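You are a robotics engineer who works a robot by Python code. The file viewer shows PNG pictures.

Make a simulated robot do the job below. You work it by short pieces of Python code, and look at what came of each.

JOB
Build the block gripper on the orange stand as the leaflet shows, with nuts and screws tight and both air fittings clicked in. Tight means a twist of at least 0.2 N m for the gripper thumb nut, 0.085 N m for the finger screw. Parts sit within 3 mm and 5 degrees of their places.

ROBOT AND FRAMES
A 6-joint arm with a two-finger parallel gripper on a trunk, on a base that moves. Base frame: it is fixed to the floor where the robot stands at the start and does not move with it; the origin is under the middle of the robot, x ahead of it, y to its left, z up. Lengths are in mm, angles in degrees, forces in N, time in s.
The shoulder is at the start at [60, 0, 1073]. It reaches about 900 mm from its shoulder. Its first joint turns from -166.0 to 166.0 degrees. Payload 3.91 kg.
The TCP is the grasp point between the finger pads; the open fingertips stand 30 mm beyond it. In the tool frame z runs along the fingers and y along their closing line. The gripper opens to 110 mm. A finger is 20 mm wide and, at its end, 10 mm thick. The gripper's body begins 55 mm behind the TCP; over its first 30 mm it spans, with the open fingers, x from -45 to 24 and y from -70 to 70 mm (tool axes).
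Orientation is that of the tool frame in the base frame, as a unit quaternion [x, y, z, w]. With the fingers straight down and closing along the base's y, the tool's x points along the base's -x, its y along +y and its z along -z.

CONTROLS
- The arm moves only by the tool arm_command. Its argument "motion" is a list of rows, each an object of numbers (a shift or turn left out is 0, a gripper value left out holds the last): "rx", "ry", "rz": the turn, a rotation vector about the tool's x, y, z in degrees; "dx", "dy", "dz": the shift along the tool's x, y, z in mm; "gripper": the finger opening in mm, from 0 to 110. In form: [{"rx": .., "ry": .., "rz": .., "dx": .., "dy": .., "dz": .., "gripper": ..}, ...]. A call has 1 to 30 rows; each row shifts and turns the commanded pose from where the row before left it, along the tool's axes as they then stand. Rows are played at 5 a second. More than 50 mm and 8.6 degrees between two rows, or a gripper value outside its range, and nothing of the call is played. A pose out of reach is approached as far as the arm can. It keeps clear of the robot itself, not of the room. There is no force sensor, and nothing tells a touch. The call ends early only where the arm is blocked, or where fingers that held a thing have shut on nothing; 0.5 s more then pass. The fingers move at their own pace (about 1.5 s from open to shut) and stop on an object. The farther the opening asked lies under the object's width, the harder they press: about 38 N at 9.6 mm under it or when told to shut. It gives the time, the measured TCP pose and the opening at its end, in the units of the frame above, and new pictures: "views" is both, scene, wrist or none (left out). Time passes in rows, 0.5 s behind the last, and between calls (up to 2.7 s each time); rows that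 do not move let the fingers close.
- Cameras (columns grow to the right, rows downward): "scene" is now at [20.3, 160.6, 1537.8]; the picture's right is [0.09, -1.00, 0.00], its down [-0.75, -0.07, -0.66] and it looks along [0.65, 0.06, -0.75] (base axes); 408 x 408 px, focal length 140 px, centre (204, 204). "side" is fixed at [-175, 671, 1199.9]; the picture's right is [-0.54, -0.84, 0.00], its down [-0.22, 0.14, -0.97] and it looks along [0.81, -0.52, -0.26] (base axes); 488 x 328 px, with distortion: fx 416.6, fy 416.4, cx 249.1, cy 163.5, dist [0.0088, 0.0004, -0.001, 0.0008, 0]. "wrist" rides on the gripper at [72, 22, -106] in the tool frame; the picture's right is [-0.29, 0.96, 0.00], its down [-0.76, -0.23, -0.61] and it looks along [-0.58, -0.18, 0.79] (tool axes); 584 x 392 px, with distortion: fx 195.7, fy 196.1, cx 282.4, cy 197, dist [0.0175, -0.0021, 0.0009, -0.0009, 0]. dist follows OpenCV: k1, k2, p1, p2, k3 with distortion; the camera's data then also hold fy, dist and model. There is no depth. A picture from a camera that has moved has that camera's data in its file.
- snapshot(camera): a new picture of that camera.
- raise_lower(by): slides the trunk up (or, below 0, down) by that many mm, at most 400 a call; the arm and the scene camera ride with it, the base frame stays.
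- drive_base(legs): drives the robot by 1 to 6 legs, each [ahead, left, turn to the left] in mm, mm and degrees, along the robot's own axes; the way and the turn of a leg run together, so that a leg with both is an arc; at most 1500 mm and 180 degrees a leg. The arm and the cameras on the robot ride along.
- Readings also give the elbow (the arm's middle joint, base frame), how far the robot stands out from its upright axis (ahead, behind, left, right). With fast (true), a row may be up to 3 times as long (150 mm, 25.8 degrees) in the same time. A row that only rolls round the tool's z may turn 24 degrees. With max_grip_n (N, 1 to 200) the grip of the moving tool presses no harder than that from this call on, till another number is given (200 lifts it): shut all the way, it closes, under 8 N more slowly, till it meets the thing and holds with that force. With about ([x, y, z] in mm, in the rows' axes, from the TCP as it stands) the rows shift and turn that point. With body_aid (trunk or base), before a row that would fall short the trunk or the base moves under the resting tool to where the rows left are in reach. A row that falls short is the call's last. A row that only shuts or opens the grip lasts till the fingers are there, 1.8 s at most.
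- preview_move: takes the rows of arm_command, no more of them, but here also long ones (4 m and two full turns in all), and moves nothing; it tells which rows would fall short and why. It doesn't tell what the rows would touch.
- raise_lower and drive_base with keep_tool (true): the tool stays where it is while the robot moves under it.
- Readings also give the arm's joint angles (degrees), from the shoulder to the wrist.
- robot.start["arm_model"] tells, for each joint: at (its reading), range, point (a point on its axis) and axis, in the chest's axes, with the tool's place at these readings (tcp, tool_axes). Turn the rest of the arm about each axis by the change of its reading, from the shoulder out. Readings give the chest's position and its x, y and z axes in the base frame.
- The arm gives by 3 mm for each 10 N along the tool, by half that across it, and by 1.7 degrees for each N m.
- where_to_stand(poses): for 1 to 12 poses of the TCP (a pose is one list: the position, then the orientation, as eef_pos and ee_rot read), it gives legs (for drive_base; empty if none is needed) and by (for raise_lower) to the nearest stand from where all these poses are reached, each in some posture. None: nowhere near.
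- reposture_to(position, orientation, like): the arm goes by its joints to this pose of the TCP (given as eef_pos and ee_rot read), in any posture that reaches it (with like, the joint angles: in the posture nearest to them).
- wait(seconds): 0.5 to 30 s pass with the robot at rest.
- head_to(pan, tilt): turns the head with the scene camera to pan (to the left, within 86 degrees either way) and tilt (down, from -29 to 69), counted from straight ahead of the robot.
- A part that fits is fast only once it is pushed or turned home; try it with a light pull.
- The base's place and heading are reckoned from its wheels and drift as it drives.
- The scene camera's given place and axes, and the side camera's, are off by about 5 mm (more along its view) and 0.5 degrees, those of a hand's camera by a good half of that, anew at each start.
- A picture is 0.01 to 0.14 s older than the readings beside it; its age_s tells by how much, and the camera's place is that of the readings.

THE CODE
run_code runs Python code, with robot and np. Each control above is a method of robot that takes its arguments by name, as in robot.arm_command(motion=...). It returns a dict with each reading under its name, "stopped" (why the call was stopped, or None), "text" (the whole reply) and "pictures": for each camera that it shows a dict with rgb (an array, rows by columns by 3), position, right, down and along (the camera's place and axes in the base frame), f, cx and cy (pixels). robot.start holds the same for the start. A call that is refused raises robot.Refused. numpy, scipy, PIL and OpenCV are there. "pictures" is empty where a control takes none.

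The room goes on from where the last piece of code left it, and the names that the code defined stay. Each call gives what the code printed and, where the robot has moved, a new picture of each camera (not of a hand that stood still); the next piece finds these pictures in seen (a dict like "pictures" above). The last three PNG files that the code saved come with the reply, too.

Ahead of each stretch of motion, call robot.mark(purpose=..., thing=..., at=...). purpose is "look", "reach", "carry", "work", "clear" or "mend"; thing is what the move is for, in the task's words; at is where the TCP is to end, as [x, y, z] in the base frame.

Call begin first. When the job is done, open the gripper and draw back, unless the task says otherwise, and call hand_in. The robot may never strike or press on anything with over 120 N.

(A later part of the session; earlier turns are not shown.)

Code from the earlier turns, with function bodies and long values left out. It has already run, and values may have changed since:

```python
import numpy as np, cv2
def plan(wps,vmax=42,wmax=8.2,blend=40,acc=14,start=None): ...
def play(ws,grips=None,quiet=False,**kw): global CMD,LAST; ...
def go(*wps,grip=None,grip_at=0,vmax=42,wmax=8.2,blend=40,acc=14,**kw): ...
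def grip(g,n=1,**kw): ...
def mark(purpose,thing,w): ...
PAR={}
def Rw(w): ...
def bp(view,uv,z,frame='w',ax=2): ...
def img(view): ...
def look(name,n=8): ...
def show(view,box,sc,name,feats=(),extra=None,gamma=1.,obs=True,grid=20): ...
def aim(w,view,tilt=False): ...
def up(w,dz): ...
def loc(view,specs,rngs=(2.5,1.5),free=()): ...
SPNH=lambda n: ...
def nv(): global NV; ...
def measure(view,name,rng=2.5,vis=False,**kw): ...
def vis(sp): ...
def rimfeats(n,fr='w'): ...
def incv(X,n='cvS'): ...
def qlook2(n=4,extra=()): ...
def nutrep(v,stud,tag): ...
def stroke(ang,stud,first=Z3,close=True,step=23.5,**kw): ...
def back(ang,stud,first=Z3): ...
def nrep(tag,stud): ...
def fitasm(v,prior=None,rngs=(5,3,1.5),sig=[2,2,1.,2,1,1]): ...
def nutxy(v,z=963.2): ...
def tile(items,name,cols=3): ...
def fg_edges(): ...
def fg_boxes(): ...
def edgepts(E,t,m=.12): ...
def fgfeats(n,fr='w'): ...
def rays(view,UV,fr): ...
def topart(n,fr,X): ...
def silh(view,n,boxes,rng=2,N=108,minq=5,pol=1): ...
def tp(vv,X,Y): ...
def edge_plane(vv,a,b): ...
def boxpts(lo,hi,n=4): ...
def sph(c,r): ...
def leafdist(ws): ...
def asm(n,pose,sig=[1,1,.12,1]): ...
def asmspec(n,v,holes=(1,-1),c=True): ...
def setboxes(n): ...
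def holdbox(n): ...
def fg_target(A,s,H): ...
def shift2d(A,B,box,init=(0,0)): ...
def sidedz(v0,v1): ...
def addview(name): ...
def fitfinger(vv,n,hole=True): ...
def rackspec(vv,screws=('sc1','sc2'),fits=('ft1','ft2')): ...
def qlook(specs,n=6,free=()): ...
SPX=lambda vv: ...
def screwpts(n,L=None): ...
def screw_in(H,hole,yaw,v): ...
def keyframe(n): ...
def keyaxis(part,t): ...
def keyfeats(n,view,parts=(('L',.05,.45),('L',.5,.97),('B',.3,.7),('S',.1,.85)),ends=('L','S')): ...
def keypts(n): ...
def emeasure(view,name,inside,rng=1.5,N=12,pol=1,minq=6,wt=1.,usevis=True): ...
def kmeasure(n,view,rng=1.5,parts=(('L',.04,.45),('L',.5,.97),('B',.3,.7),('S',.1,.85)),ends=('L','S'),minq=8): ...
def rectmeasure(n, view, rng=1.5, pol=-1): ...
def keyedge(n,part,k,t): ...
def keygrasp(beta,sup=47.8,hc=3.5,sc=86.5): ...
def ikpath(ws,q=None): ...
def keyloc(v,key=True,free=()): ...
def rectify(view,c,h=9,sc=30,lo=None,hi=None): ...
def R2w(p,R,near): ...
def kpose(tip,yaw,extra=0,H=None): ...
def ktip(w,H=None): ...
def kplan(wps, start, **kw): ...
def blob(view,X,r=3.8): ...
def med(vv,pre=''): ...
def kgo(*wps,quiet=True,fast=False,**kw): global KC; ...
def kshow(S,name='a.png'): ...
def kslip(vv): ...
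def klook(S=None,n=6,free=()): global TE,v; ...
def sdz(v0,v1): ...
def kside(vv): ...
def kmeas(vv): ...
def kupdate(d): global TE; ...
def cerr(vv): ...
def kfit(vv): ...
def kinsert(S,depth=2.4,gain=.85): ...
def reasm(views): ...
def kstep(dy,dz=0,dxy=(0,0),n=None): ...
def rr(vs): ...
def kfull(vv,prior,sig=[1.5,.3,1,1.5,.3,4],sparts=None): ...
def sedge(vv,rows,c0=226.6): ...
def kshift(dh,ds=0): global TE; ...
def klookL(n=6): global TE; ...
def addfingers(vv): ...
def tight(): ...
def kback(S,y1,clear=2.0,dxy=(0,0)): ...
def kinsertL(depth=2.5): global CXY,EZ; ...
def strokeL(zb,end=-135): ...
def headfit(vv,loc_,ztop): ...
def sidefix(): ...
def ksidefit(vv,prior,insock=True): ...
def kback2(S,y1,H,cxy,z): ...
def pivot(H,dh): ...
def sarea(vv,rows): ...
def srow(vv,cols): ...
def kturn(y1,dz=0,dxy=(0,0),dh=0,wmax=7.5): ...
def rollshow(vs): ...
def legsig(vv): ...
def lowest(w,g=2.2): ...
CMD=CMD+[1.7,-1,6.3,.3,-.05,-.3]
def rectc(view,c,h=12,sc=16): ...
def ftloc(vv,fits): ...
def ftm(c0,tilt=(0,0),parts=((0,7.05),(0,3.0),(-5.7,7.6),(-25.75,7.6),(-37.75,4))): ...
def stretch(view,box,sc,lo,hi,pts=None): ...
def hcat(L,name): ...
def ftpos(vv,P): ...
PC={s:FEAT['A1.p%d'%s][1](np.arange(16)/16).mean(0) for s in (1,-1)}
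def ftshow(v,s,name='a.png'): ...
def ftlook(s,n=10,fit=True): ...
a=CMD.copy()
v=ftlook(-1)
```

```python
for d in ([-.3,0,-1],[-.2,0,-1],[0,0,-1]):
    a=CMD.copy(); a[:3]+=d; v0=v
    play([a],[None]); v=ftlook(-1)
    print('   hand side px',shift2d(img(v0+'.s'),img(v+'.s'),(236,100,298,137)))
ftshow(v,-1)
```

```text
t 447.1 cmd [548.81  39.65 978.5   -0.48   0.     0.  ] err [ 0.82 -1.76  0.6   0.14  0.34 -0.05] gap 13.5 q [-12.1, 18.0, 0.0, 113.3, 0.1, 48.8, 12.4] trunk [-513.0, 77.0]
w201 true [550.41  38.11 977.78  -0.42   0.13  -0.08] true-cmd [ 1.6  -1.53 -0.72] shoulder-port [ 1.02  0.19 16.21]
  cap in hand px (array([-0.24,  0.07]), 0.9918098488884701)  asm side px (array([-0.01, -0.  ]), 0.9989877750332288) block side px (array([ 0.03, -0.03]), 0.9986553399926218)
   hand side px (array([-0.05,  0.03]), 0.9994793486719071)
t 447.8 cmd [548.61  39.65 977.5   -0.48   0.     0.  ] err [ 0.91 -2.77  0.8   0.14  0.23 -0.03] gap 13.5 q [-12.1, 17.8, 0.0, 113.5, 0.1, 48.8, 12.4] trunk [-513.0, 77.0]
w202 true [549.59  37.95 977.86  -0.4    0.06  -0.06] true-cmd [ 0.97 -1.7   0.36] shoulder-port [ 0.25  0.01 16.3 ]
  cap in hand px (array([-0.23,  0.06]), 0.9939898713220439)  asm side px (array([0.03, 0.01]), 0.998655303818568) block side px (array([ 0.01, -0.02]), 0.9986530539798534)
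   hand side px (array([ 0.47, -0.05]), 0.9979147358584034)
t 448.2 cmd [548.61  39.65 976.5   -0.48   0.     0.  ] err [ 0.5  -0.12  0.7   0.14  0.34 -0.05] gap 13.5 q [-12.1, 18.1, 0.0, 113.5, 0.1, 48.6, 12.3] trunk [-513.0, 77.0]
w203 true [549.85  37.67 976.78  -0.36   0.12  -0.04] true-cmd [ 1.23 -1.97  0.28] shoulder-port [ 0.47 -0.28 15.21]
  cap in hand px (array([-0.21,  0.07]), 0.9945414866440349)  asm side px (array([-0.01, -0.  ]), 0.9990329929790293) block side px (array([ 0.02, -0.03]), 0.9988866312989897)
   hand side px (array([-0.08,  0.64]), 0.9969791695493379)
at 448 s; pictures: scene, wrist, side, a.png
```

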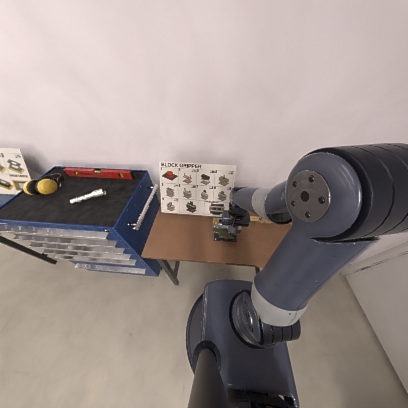

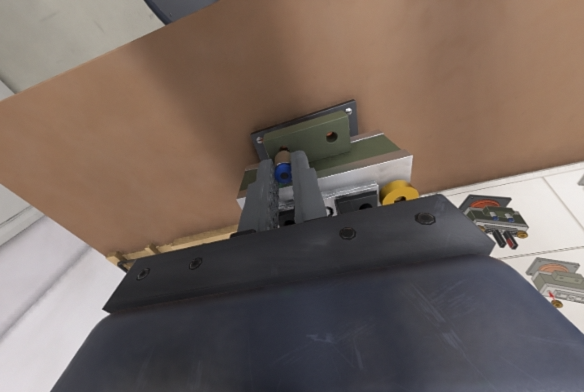

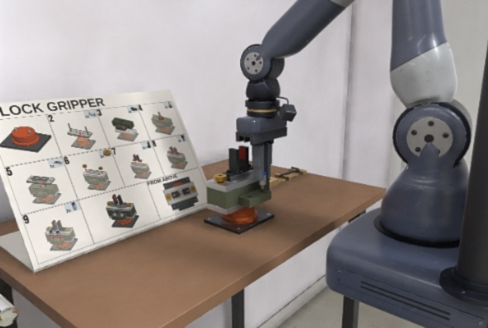

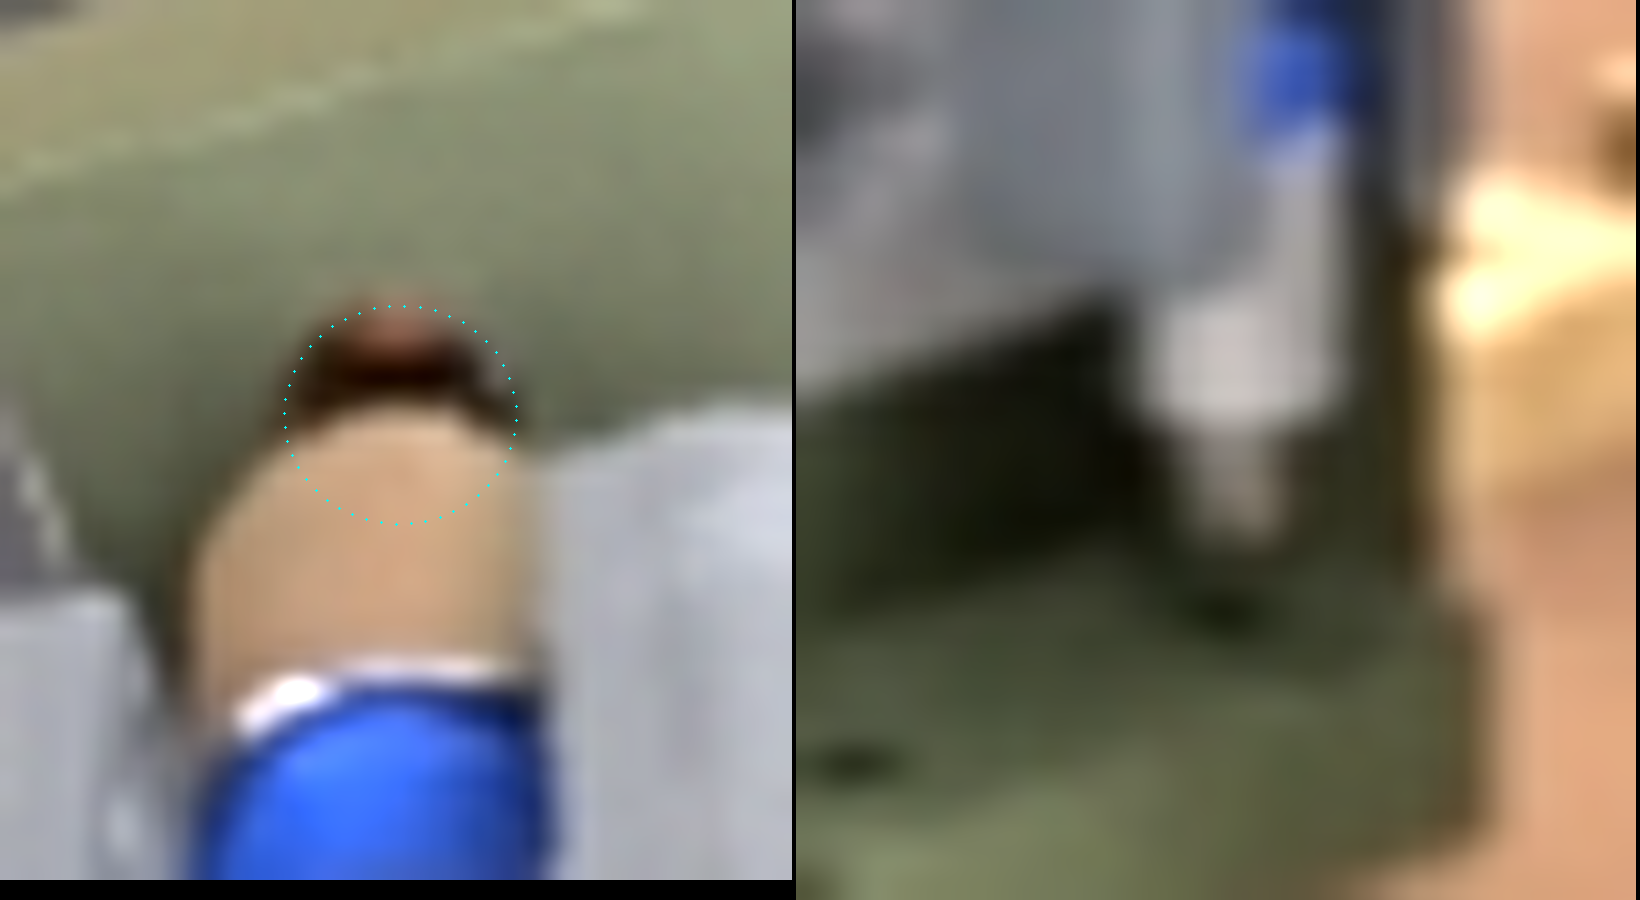

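```python
a=CMD.copy(); a[2]=962.5
go(a,acc=2.5,vmax=5); v=ftlook(-1)
for i in range(7):
    v0=v; play([up(CMD,-1)],[None],quiet=True); v=ftlook(-1,6)
    print('   hand side px',shift2d(img(v0+'.s'),img(v+'.s'),(236,105,298,142)))
ftshow(v,-1)
```

```text
t 449.3 cmd [548.61  39.65 962.5   -0.48   0.     0.  ] err [-0.34 -1.43  0.2   0.14  0.23 -0.03] gap 13.5 q [-12.2, 20.1, 0.0, 114.4, 0.0, 45.6, 12.6] trunk [-513.0, 77.0]
w204 true [549.37  38.1  961.9   -0.38   0.12   0.04] true-cmd [ 0.76 -1.55 -0.6 ] shoulder-port [-0.01  0.09  0.33]
  cap in hand px (array([-0.18,  0.05]), 0.9944677782186964)  asm side px (array([-0.03,  0.05]), 0.9949499519658569) block side px (array([0.02, 0.06]), 0.9977312120810718)
w205 true [549.5   38.16 961.61  -0.41   0.12   0.11] true-cmd [ 0.89 -1.48  0.11] shoulder-port [0.12 0.1  0.05]
  cap in hand px (array([-0.18,  0.07]), 0.9926668727259491)  asm side px (array([-0.02,  0.04]), 0.9952220891388166) block side px (array([-0.02,  0.03]), 0.9977700321445565)
   hand side px (array([-0.09,  0.13]), 0.9986933810255914)
w206 true [549.72  38.23 961.32  -0.43   0.15   0.1 ] true-cmd [ 1.1  -1.42  0.82] shoulder-port [ 0.31  0.17 -0.25]
  cap in hand px (array([-0.21,  0.05]), 0.9916077874278217)  asm side px (array([-0.  ,  0.06]), 0.9947534473033076) block side px (array([0.01, 0.04]), 0.9977900408947301)
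   hand side px (array([-0.16,  0.19]), 0.9982039415428335)
w207 true [549.87  38.29 961.14  -0.4    0.13   0.11] true-cmd [ 1.26 -1.36  1.64] shoulder-port [ 0.48  0.23 -0.42]
  cap in hand px (array([-0.19,  0.07]), 0.9916800235514591)  asm side px (array([0.02, 0.03]), 0.9947873553787996) block side px (array([0.01, 0.04]), 0.9978900931048187)
   hand side px (array([-0.02,  0.04]), 0.9996971744810649)
w208 true [549.89  37.83 960.01  -0.38  -0.04   0.12] true-cmd [ 1.28 -1.82  1.51] shoulder-port [ 0.63 -0.24 -1.56]
  cap in hand px (array([-0.16,  0.09]), 0.9893087631423993)  asm side px (array([-0.  ,  0.04]), 0.9941561293349571) block side px (array([0.01, 0.09]), 0.9974686225061247)
   hand side px (array([0.28, 0.51]), 0.9962768431984542)
w209 true [549.84  37.78 960.02  -0.39  -0.06   0.07] true-cmd [ 1.22 -1.86  2.52] shoulder-port [ 0.59 -0.25 -1.54]
  cap in hand px (array([-0.13,  0.15]), 0.9897133074637208)  asm side px (array([0.03, 0.04]), 0.9943168363266615) block side px (array([0.02, 0.07]), 0.9976593382507415)
   hand side px (array([0.13, 0.  ]), 0.9993806942464994)
w210 true [549.87  37.81 960.    -0.4   -0.07   0.09] true-cmd [ 1.25 -1.83  3.5 ] shoulder-port [ 0.62 -0.24 -1.57]
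  cap in hand px (array([-0.13,  0.14]), 0.9907762450162809)  asm side px (array([-0.02,  0.01]), 0.9941346560039813) block side px (array([-0.03,  0.09]), 0.9979326969238387)
   hand side px (array([-0.02, -0.01]), 0.9998736862337737)
w211 true [549.83  37.78 960.06  -0.38  -0.05   0.1 ] true-cmd [ 1.22 -1.86  4.56] shoulder-port [ 0.58 -0.27 -1.51]
  cap in hand px (array([-0.16,  0.12]), 0.9918100495110236)  asm side px (array([-0.  ,  0.04]), 0.993972625028902) block side px (array([-0.01,  0.09]), 0.9974112483133307)
   hand side px (array([0.02, 0.02]), 0.9998585313677527)
at 452 s; pictures: scene, wrist, side, a.png
```

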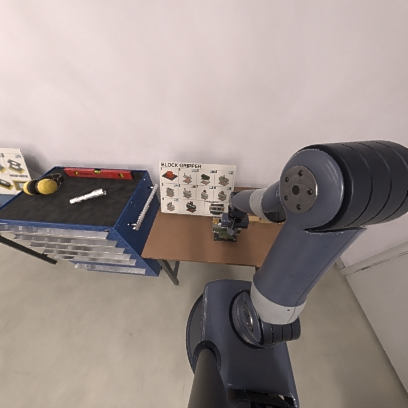

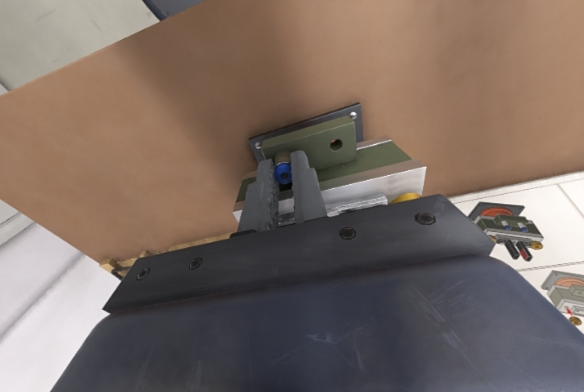

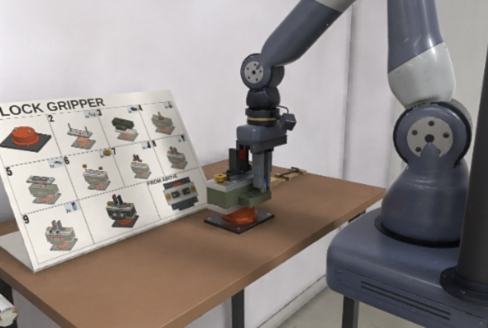

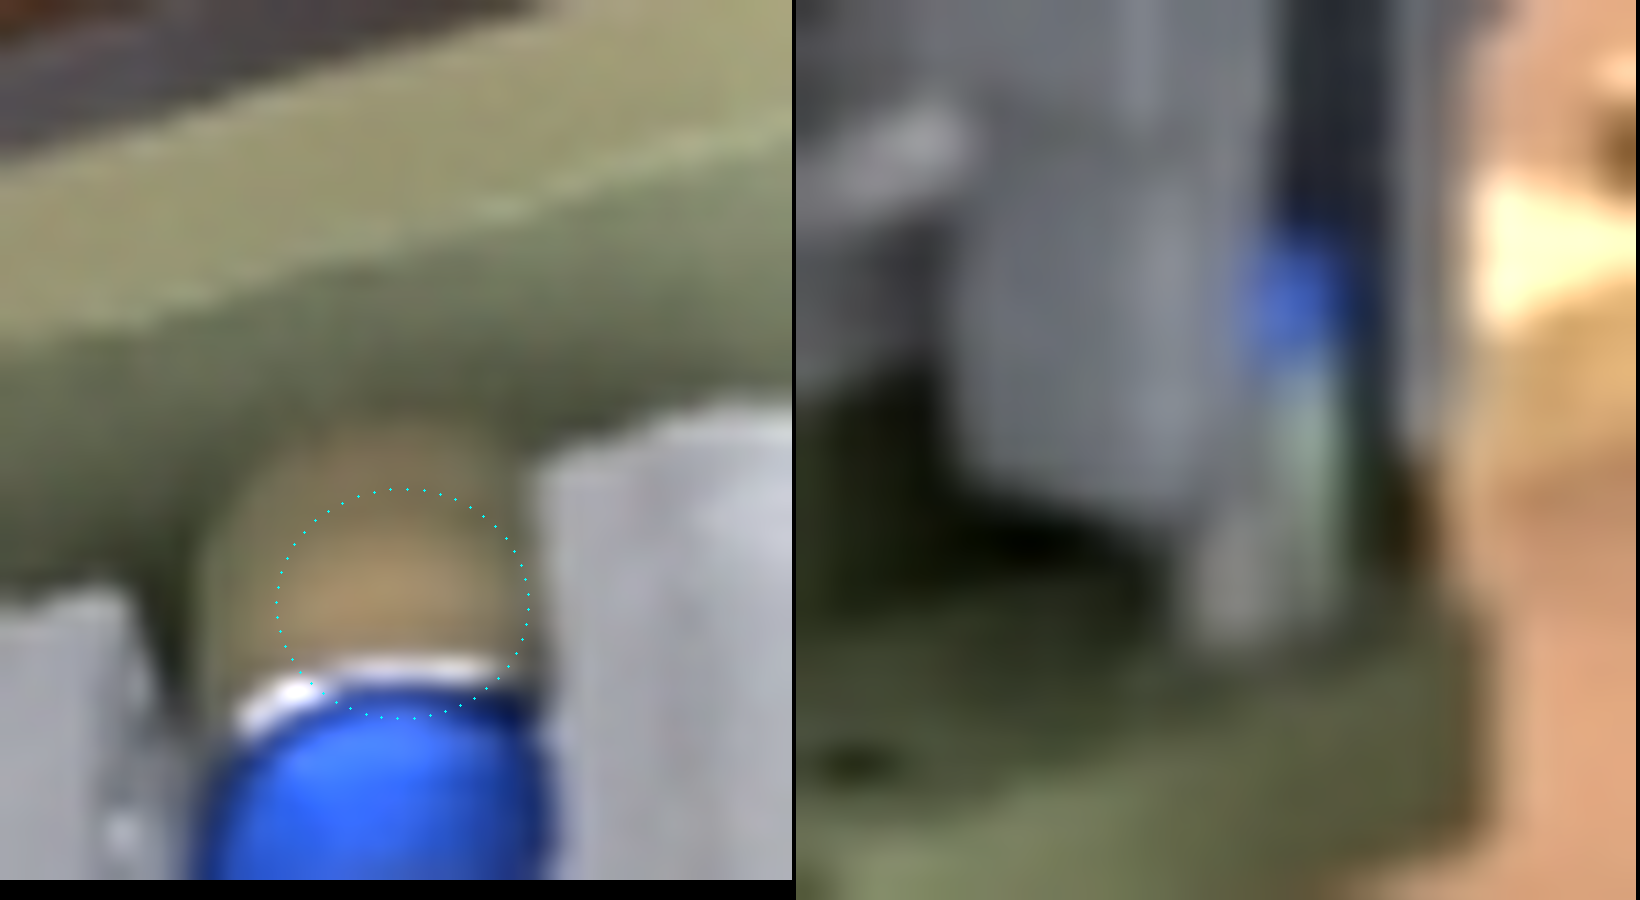

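```python
mark('work','air fitting',[549.9,37.8,960])
a=CMD.copy(); a[2]=962.2
play([up(a,-4),up(a,-1.7),up(a,-.6),a],[None]*4)
v=ftlook(-1)
print('hand side px vs seat',shift2d(img('w211.s'),img(v+'.s'),(236,105,298,142)),'block in wrist',shift2d(img('w211'),img(v),(315,115,362,170)))
```

```text
t 452.7 cmd [548.61  39.65 962.2   -0.48   0.     0.  ] err [-0.27 -2.19 -1.1   0.14  0.02  0.11] gap 13.5 q [-12.3, 20.3, 0.0, 114.5, -0.2, 45.3, 12.8] trunk [-513.0, 77.0]
w212 true [549.89  37.86 960.08  -0.39  -0.01   0.17] true-cmd [ 1.28 -1.79 -2.12] shoulder-port [ 0.61 -0.25 -1.48]
  cap in hand px (array([-0.21,  0.12]), 0.9906239287687081)  asm side px (array([0.07, 0.07]), 0.9882856874316702) block side px (array([ 0.12, -0.01]), 0.9897844617081369)
hand side px vs seat (array([-0.18, -0.01]), 0.9992001243403804) block in wrist (array([ 0.03, -0.01]), 0.9952097582059108)
at 453 s; pictures: scene, wrist, side
```

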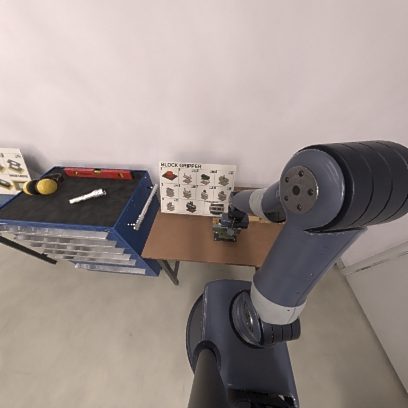

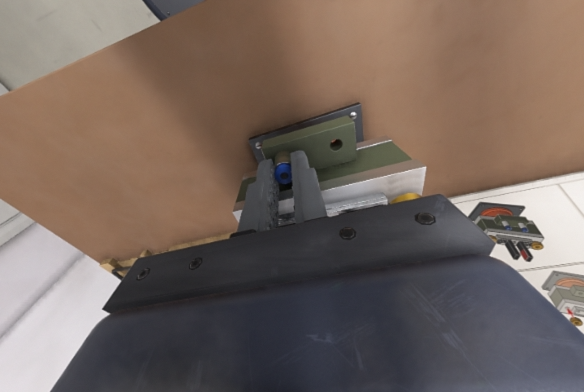

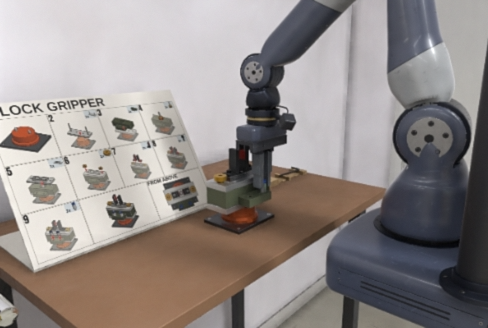

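```python
mark('clear','air fitting',[549.9,37.8,990])
play([up(CMD,-1.7),up(CMD,-1.7)],[None,27])
v=ftlook(-1); VR1=v
print('cap vs block: cap',shift2d(img('w211'),img(v),(279,170,289,180)),'block',shift2d(img('w211'),img(v),(315,115,362,170)))
tile([(v,(250,110,370,210),8,{}),(v+'.s',(225,160,285,210),16,{})],'a.png',2)
```

```text
t 453.4 cmd [548.61  39.65 960.5   -0.48   0.     0.  ] err [-0.25 -0.83  1.3   0.14  0.02  0.11] gap 27.2 q [-12.4, 20.2, 0.0, 114.5, -0.2, 45.4, 12.9] trunk [-513.0, 77.0]
w213 true [548.95  38.58 960.85  -0.36  -0.08   0.2 ] true-cmd [ 0.33 -1.06  0.35] shoulder-port [-0.29  0.45 -0.71]
  cap in hand px (array([-1.22,  0.77]), 0.79844317202567)  asm side px (array([0.07, 0.09]), 0.9855754660568883) block side px (array([-0.02,  0.06]), 0.9969411852812218)
cap vs block: cap (array([-1.1 ,  0.57]), 0.8900955624121913) block (array([-0.52,  0.71]), 0.80671509087773)
at 453 s; pictures: scene, wrist, side, a.png
```

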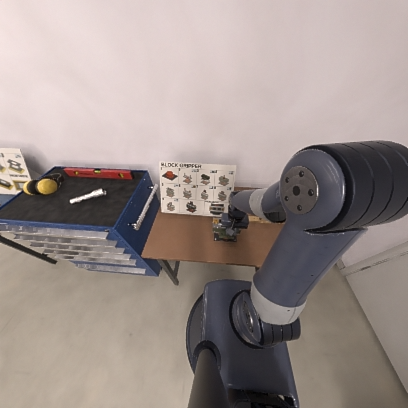

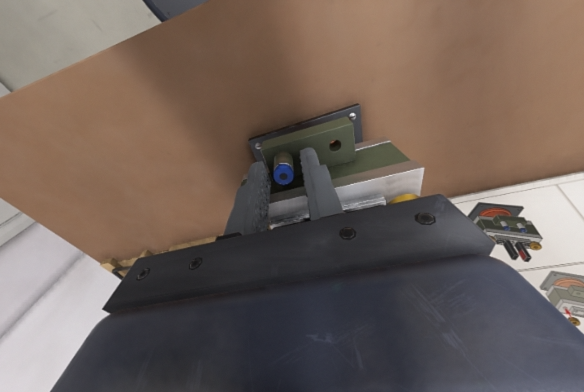

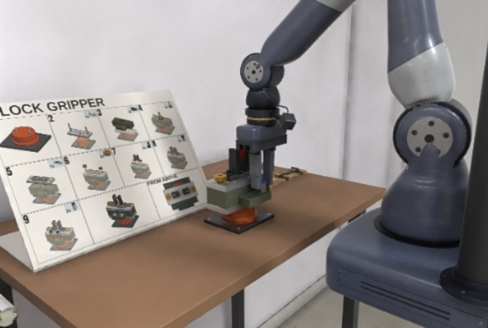

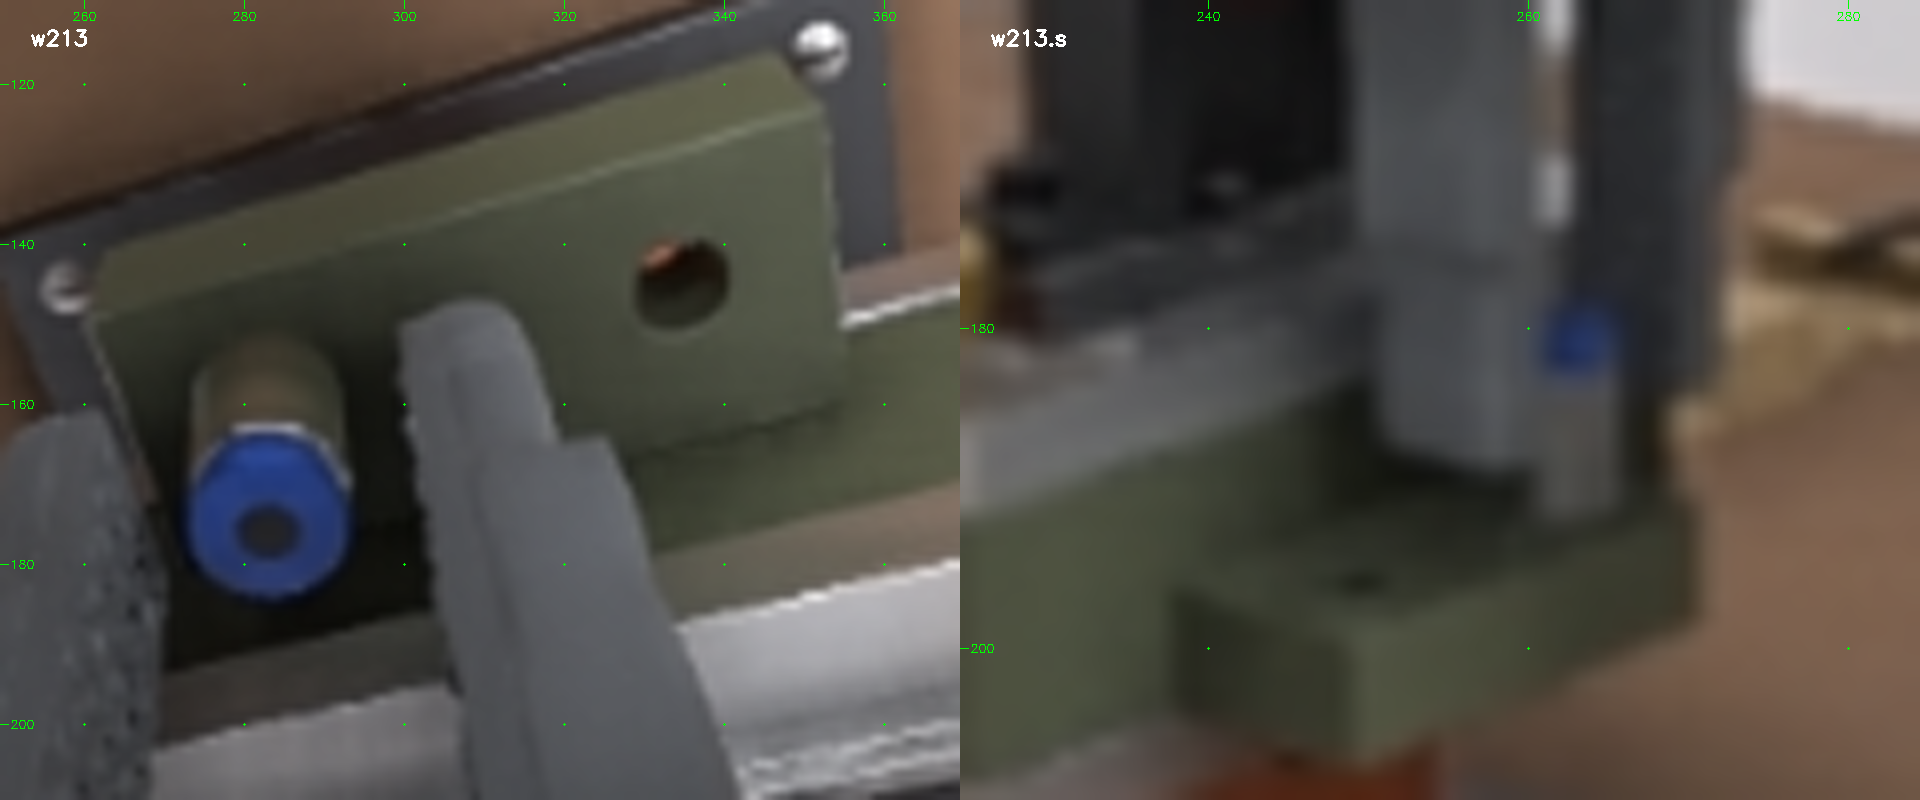

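```python
def capc(vv,c):
    I=img(vv).astype(float); B=I[...,2]; c=np.array(c,float)
    yy,xx=np.mgrid[:I.shape[0],:I.shape[1]]
    for _ in range(6):
        r=np.hypot(xx-c[0],(yy-c[1])*1.15); m=r<5.8; ring=(r>5.2)&(r<6.5)
        A=np.c_[np.ones(ring.sum()),xx[ring]-c[0],yy[ring]-c[1]]; k=np.linalg.lstsq(A,B[ring],rcond=None)[0]
        bg=k[0]+k[1]*(xx-c[0])+k[2]*(yy-c[1]); wv=np.clip(1-B[m]/bg[m]-.1,0,None)
        c=np.array([(xx[m]*wv).sum(),(yy[m]*wv).sum()])/wv.sum()
    return c
for k in ['w195','w207','w196','w211','w212','w213']:
    c=capc(k,(283.5,175.5)); print(k,c,bp(k,c,943.6))
GF=np.array([696.3,-144.96,906.4,0,0,0])
wps=[up(CMD,30),np.array([542,-48,990,-.3,0,0]),np.array([695.3,-144.1,950,-.2,0,0]),np.array([695.3,-144.1,930,-.2,0,0])]
ws=plan(wps,42,8.2,25,10); print(np.array(ws)[:,:4]); print(ikpath(ws)[1])
```

```text
w195 [284.04 175.21] [549.31  37.89 943.6 ]
w207 [283.89 175.23] [549.97  38.09 943.6 ]
w196 [283.87 175.22] [549.36  37.78 943.6 ]
w211 [283.87 175.25] [549.37  37.75 943.6 ]
w212 [283.83 175.26] [549.43  37.77 943.6 ]
w213 [283.05 175.98] [549.37  37.65 943.6 ]
[[ 548.61   39.65  969.92   -0.48]
 [ 548.16   33.61  986.58   -0.46]
 [ 546.08    6.05  990.31   -0.41]
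 [ 543.95  -31.51  989.92   -0.33]
 [ 565.02  -62.43  983.99   -0.28]
 [ 597.73  -82.94  975.46   -0.26]
 [ 630.45 -103.45  966.92   -0.24]
 [ 661.6  -122.98  958.79   -0.22]
 [ 684.79 -137.51  951.91   -0.21]
 [ 695.3  -144.1   939.42   -0.2 ]
 [ 695.3  -144.1   930.     -0.2 ]]
[ True  True  True  True  True  True  True  True  True  True  True]
at 453 s; pictures: none, as the robot has not moved
```

```python
mark('reach','air fitting',GF)
wps=[up(CMD,40),np.array([542,-48,996,-.3,0,0]),np.array([695.3,-144.1,952,-.2,0,0]),np.array([695.3,-144.1,930,-.2,0,0])]
print(np.array(plan(wps,42,8.2,18,8))[:5,:3])
go(*wps,blend=18,acc=8)
v=nv(); look(v,8); ftloc(v,('ft1',)); print(PAR['@'+v],PAR['@'+v]-GF)
show(v,(170,90,420,220),7,'a.png',feats=['ft1','rack'])
```

```text
[[548.61  39.65 968.44]
 [548.61  39.58 984.33]
 [547.5   24.84 999.57]
 [545.11  -6.81 998.11]
 [546.08 -45.9  995.15]]
t 456.8 cmd [ 695.3 -144.1  930.    -0.2    0.     0. ] err [ 1.34 -0.76  1.6   0.22  0.13  0.1 ] gap 27.2 q [14.2, 41.8, 0.0, 85.4, 0.0, 52.8, -14.3] trunk [-513.0, 77.0]
w214 eef-cmd [ 1.34 -0.76  1.6   0.22  0.13  0.1 ] cam-cmd [ 2.48 -0.32  2.21  0.4   0.1   0.1 ]
w214 true-cmd [ 1.25 -0.1   0.55  0.33  0.09  0.1 ]
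[ 696.55 -144.2   930.55    0.13    0.09    0.1 ] [ 0.25  0.76 24.15  0.13  0.09  0.1 ]
at 457 s; pictures: scene, wrist, side, a.png
```

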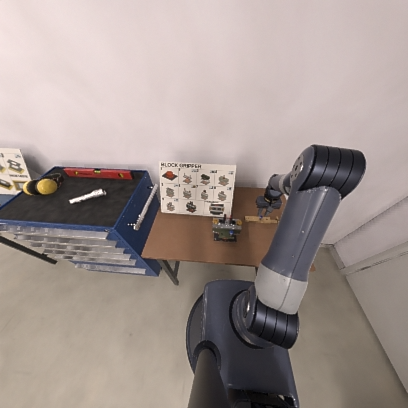

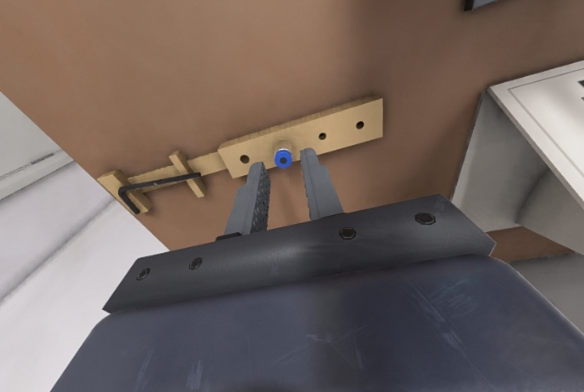

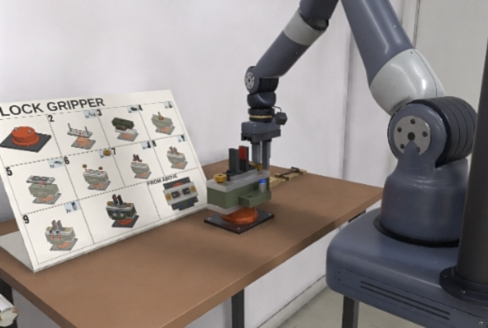

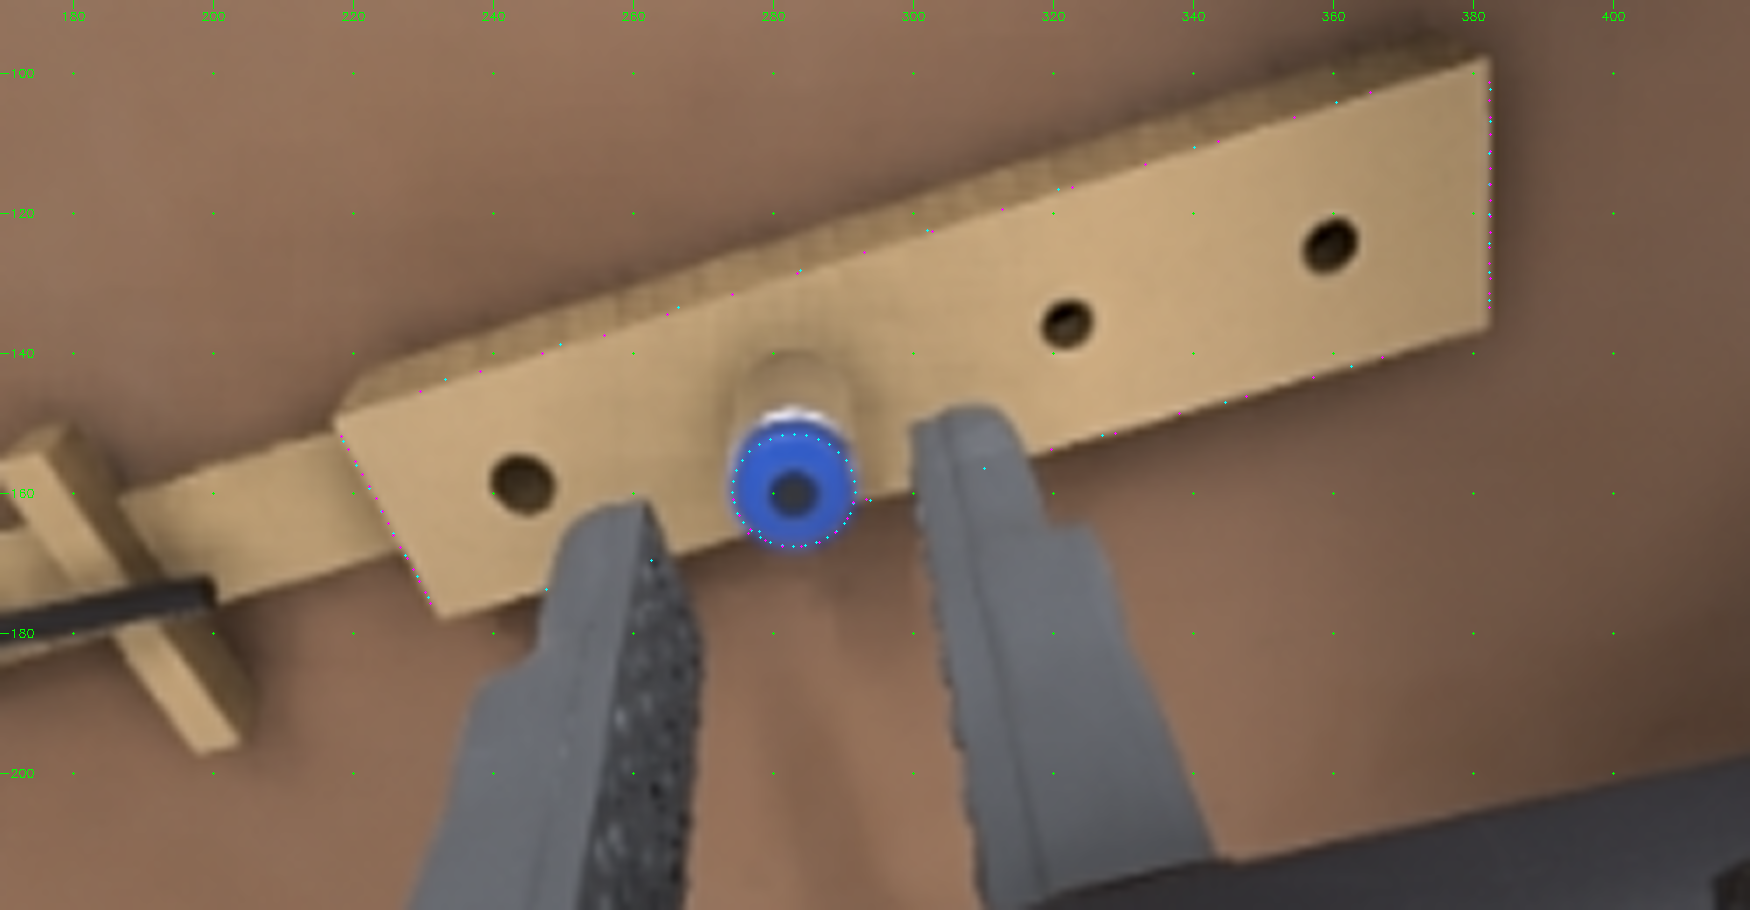

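```python
c=capc(v,(282.8,160)); P=bp(v,c,890.35); print(c,P)
GF[:2]=(GF[:2]+P[:2])/2
go(aim(GF,v),acc=6)
v=nv(); look(v,6); ftloc(v,('ft1',)); c=capc(v,(283.5,175.5)); P=bp(v,c,890.35); print(PAR['@'+v],c,P)
assert np.linalg.norm(P[:2]-PAR['@'+v][:2])<1.6
grip(0)
v=nv(); look(v,8); ftloc(v,()); VG=v; c=capc(v,(283.5,175.5)); P1=bp(v,c,890.35); print(PAR['@'+v],c,P1)
show(v,(230,120,370,220),10,'a.png')
```

```text
[282.91 160.1 ] [ 696.05 -144.91  890.35]
t 457.9 cmd [ 694.93 -144.83  905.85   -0.33    0.      0.  ] err [ 0.77 -0.35  1.65  0.35  0.13  0.1 ] gap 27.2 q [14.3, 44.4, 0.0, 86.3, 0.0, 49.5, -14.5] trunk [-513.0, 77.0]
w215 eef-cmd [ 0.77 -0.35  1.65  0.35  0.13  0.1 ] cam-cmd [ 0.39 -0.11  1.43  0.5   0.18  0.02]
w215 true-cmd [-0.01 -0.24  0.73  0.49  0.1   0.04]
[ 694.91 -145.07  906.58    0.16    0.1     0.04] [284.78 177.22] [ 696.02 -144.9   890.35]
t 458.7 cmd [ 694.93 -144.83  905.85   -0.33    0.      0.  ] err [-1.42  0.35  0.65  0.35  0.13  0.1 ] gap 13.4 q [14.3, 44.4, 0.0, 86.3, 0.0, 49.4, -14.4] trunk [-513.0, 77.0]
w216 eef-cmd [-1.42  0.35  0.65  0.35  0.13  0.1 ] cam-cmd [ 0.67 -0.78  0.4   0.5   0.19 -0.  ]
w216 true-cmd [-0.35 -0.31  0.23  0.55  0.13 -0.02]
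[ 694.57 -145.15  906.09    0.22    0.13   -0.02] [284.72 178.05] [ 696.03 -145.1   890.35]
at 459 s; pictures: scene, wrist, side, a.png
```

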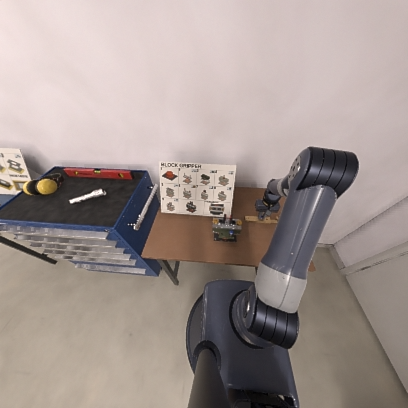

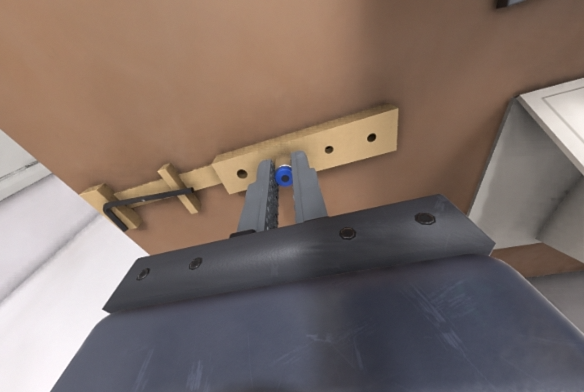

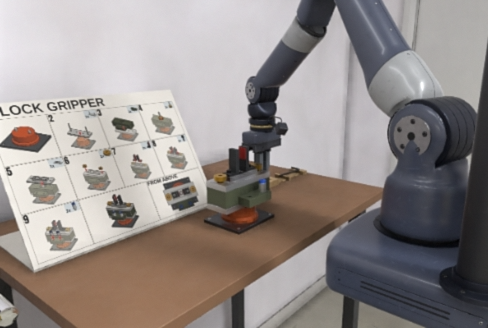

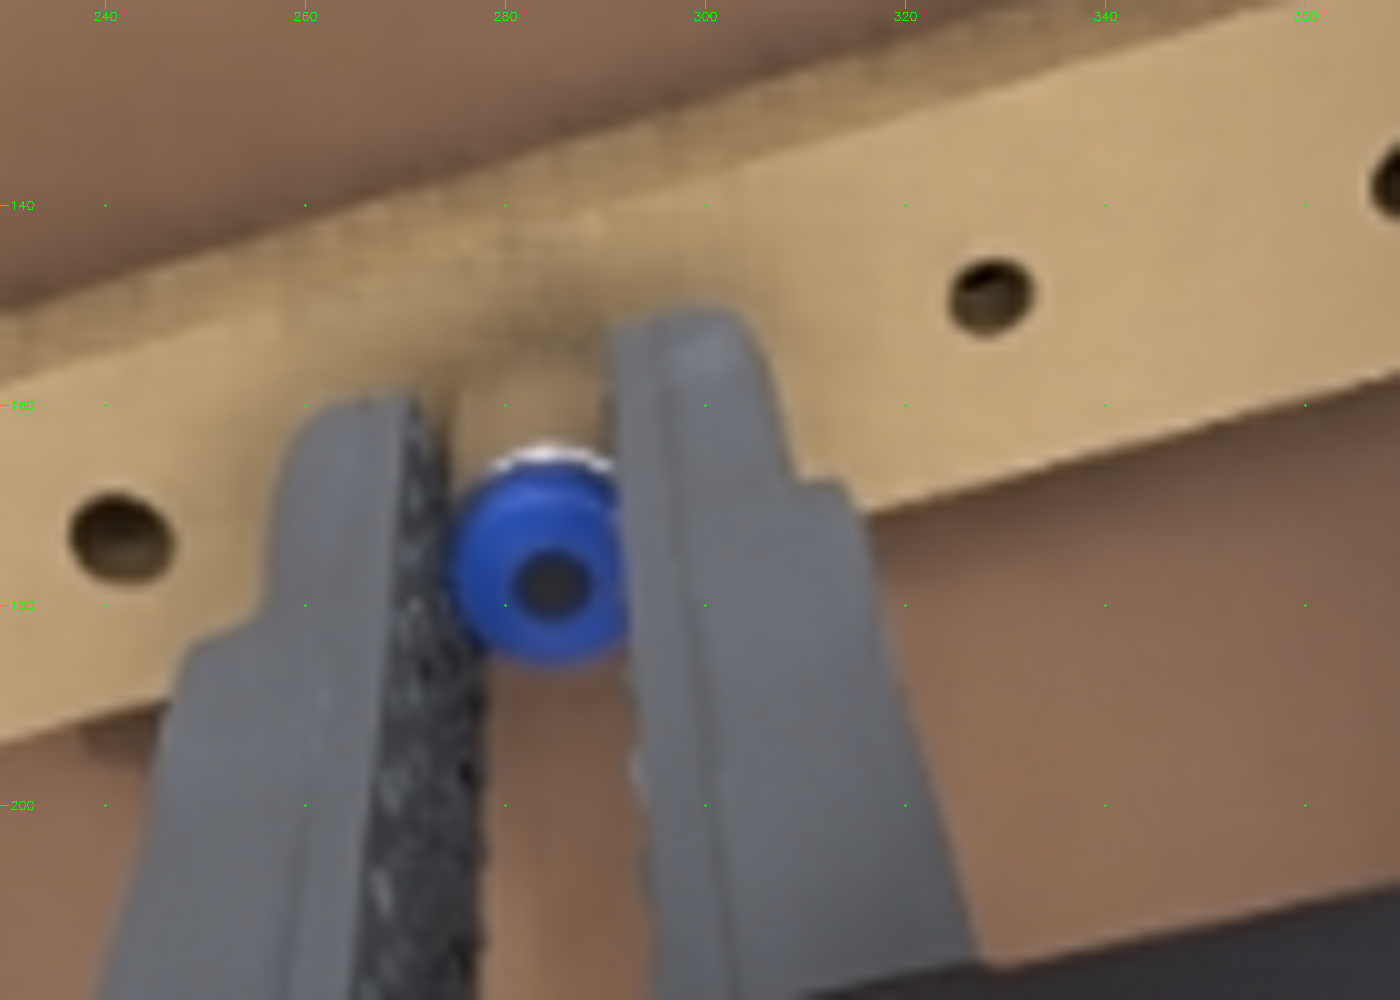

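```python
wg=PAR['@'+VG]
FT_SH=(np.array([P1[0],P1[1],864.56])-wg[:3])@Rw(wg)
FT_TIP=(np.array([P1[0],P1[1],864.56-12])-wg[:3])@Rw(wg)
print(PC)
SEAT=PC[1]+[.3,-.15,-1.55]
T=SEAT-Rw(np.array([0,0,0,-.4,.1,0]))@FT_SH; print('seat tcp',T)
H=np.array([T[0]-.6,T[1]+1.1,980.5,-.48,0,0])
wps=[up(CMD,50),np.array([546,-35,1012,-.4,0,0]),np.r_[H[:2],1012,H[3:]],H]
ws=np.array(plan(wps,42,8.2,22,8)); print(ws[:,:3],ikpath(list(ws))[1].all())
mark('carry','air fitting',T)
go(*wps,blend=22,acc=8)
v=nv(); look(v,10)
SKIP=('A1.p-1','A1.p1'); VH=v
loc(v,[x for x in vis(SPX(v)) if x[0] not in SKIP])
print(PAR['@'+v],'tip-seat',ftpos(v,FT_TIP)-SEAT,'cap px',capc(v,(284.7,178)))
ftshow(v,1)
show(v,(160,90,400,240),8,'b.png',feats=[n for n,_ in vis(SPX(v))])
```

```text
{1: array([549.26,  79.63, 919.34]), -1: array([548.99,  37.96, 919.34])}
seat tcp [548.09  79.46 959.32]
[[ 694.93 -144.83  913.2 ]
 [ 694.93 -144.83  927.88]
 [ 692.03 -142.7   949.32]
 [ 672.54 -128.32  964.3 ]
 [ 644.27 -107.47  974.95]
 [ 614.58  -85.58  986.14]
 [ 584.9   -63.69  997.34]
 [ 555.84  -40.96 1008.3 ]
 [ 546.39   -5.02 1012.  ]
 [ 546.86   31.69 1012.  ]
 [ 547.24   61.05 1011.93]
 [ 547.47   79.5  1002.4 ]
 [ 547.49   80.56  987.84]
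 [ 547.49   80.56  980.5 ]] True
t 462.6 cmd [547.49  80.56 980.5   -0.48   0.     0.  ] err [ 0.35 -0.64 -0.7   0.03  0.24  0.08] gap 13.4 q [-19.5, 19.0, 0.0, 111.6, 0.1, 49.5, 19.8] trunk [-513.0, 77.0]
w217 eef-cmd [ 0.35 -0.64 -0.7   0.03  0.24  0.08] cam-cmd [ 0.92 -1.26 -0.57  0.27  0.15  0.05]
w217 true-cmd [-0.05 -0.92 -1.12  0.05  0.11  0.01]
{('w217', 'st.b-11'): (0.35, 15), ('w217', 'A1.rect'): (0.26, 14)}
[547.43  79.64 979.38  -0.43   0.11   0.01] tip-seat [-0.65  0.17  8.06] cap px [284.69 178.09]
at 463 s; pictures: scene, wrist, side, a.png, b.png
```

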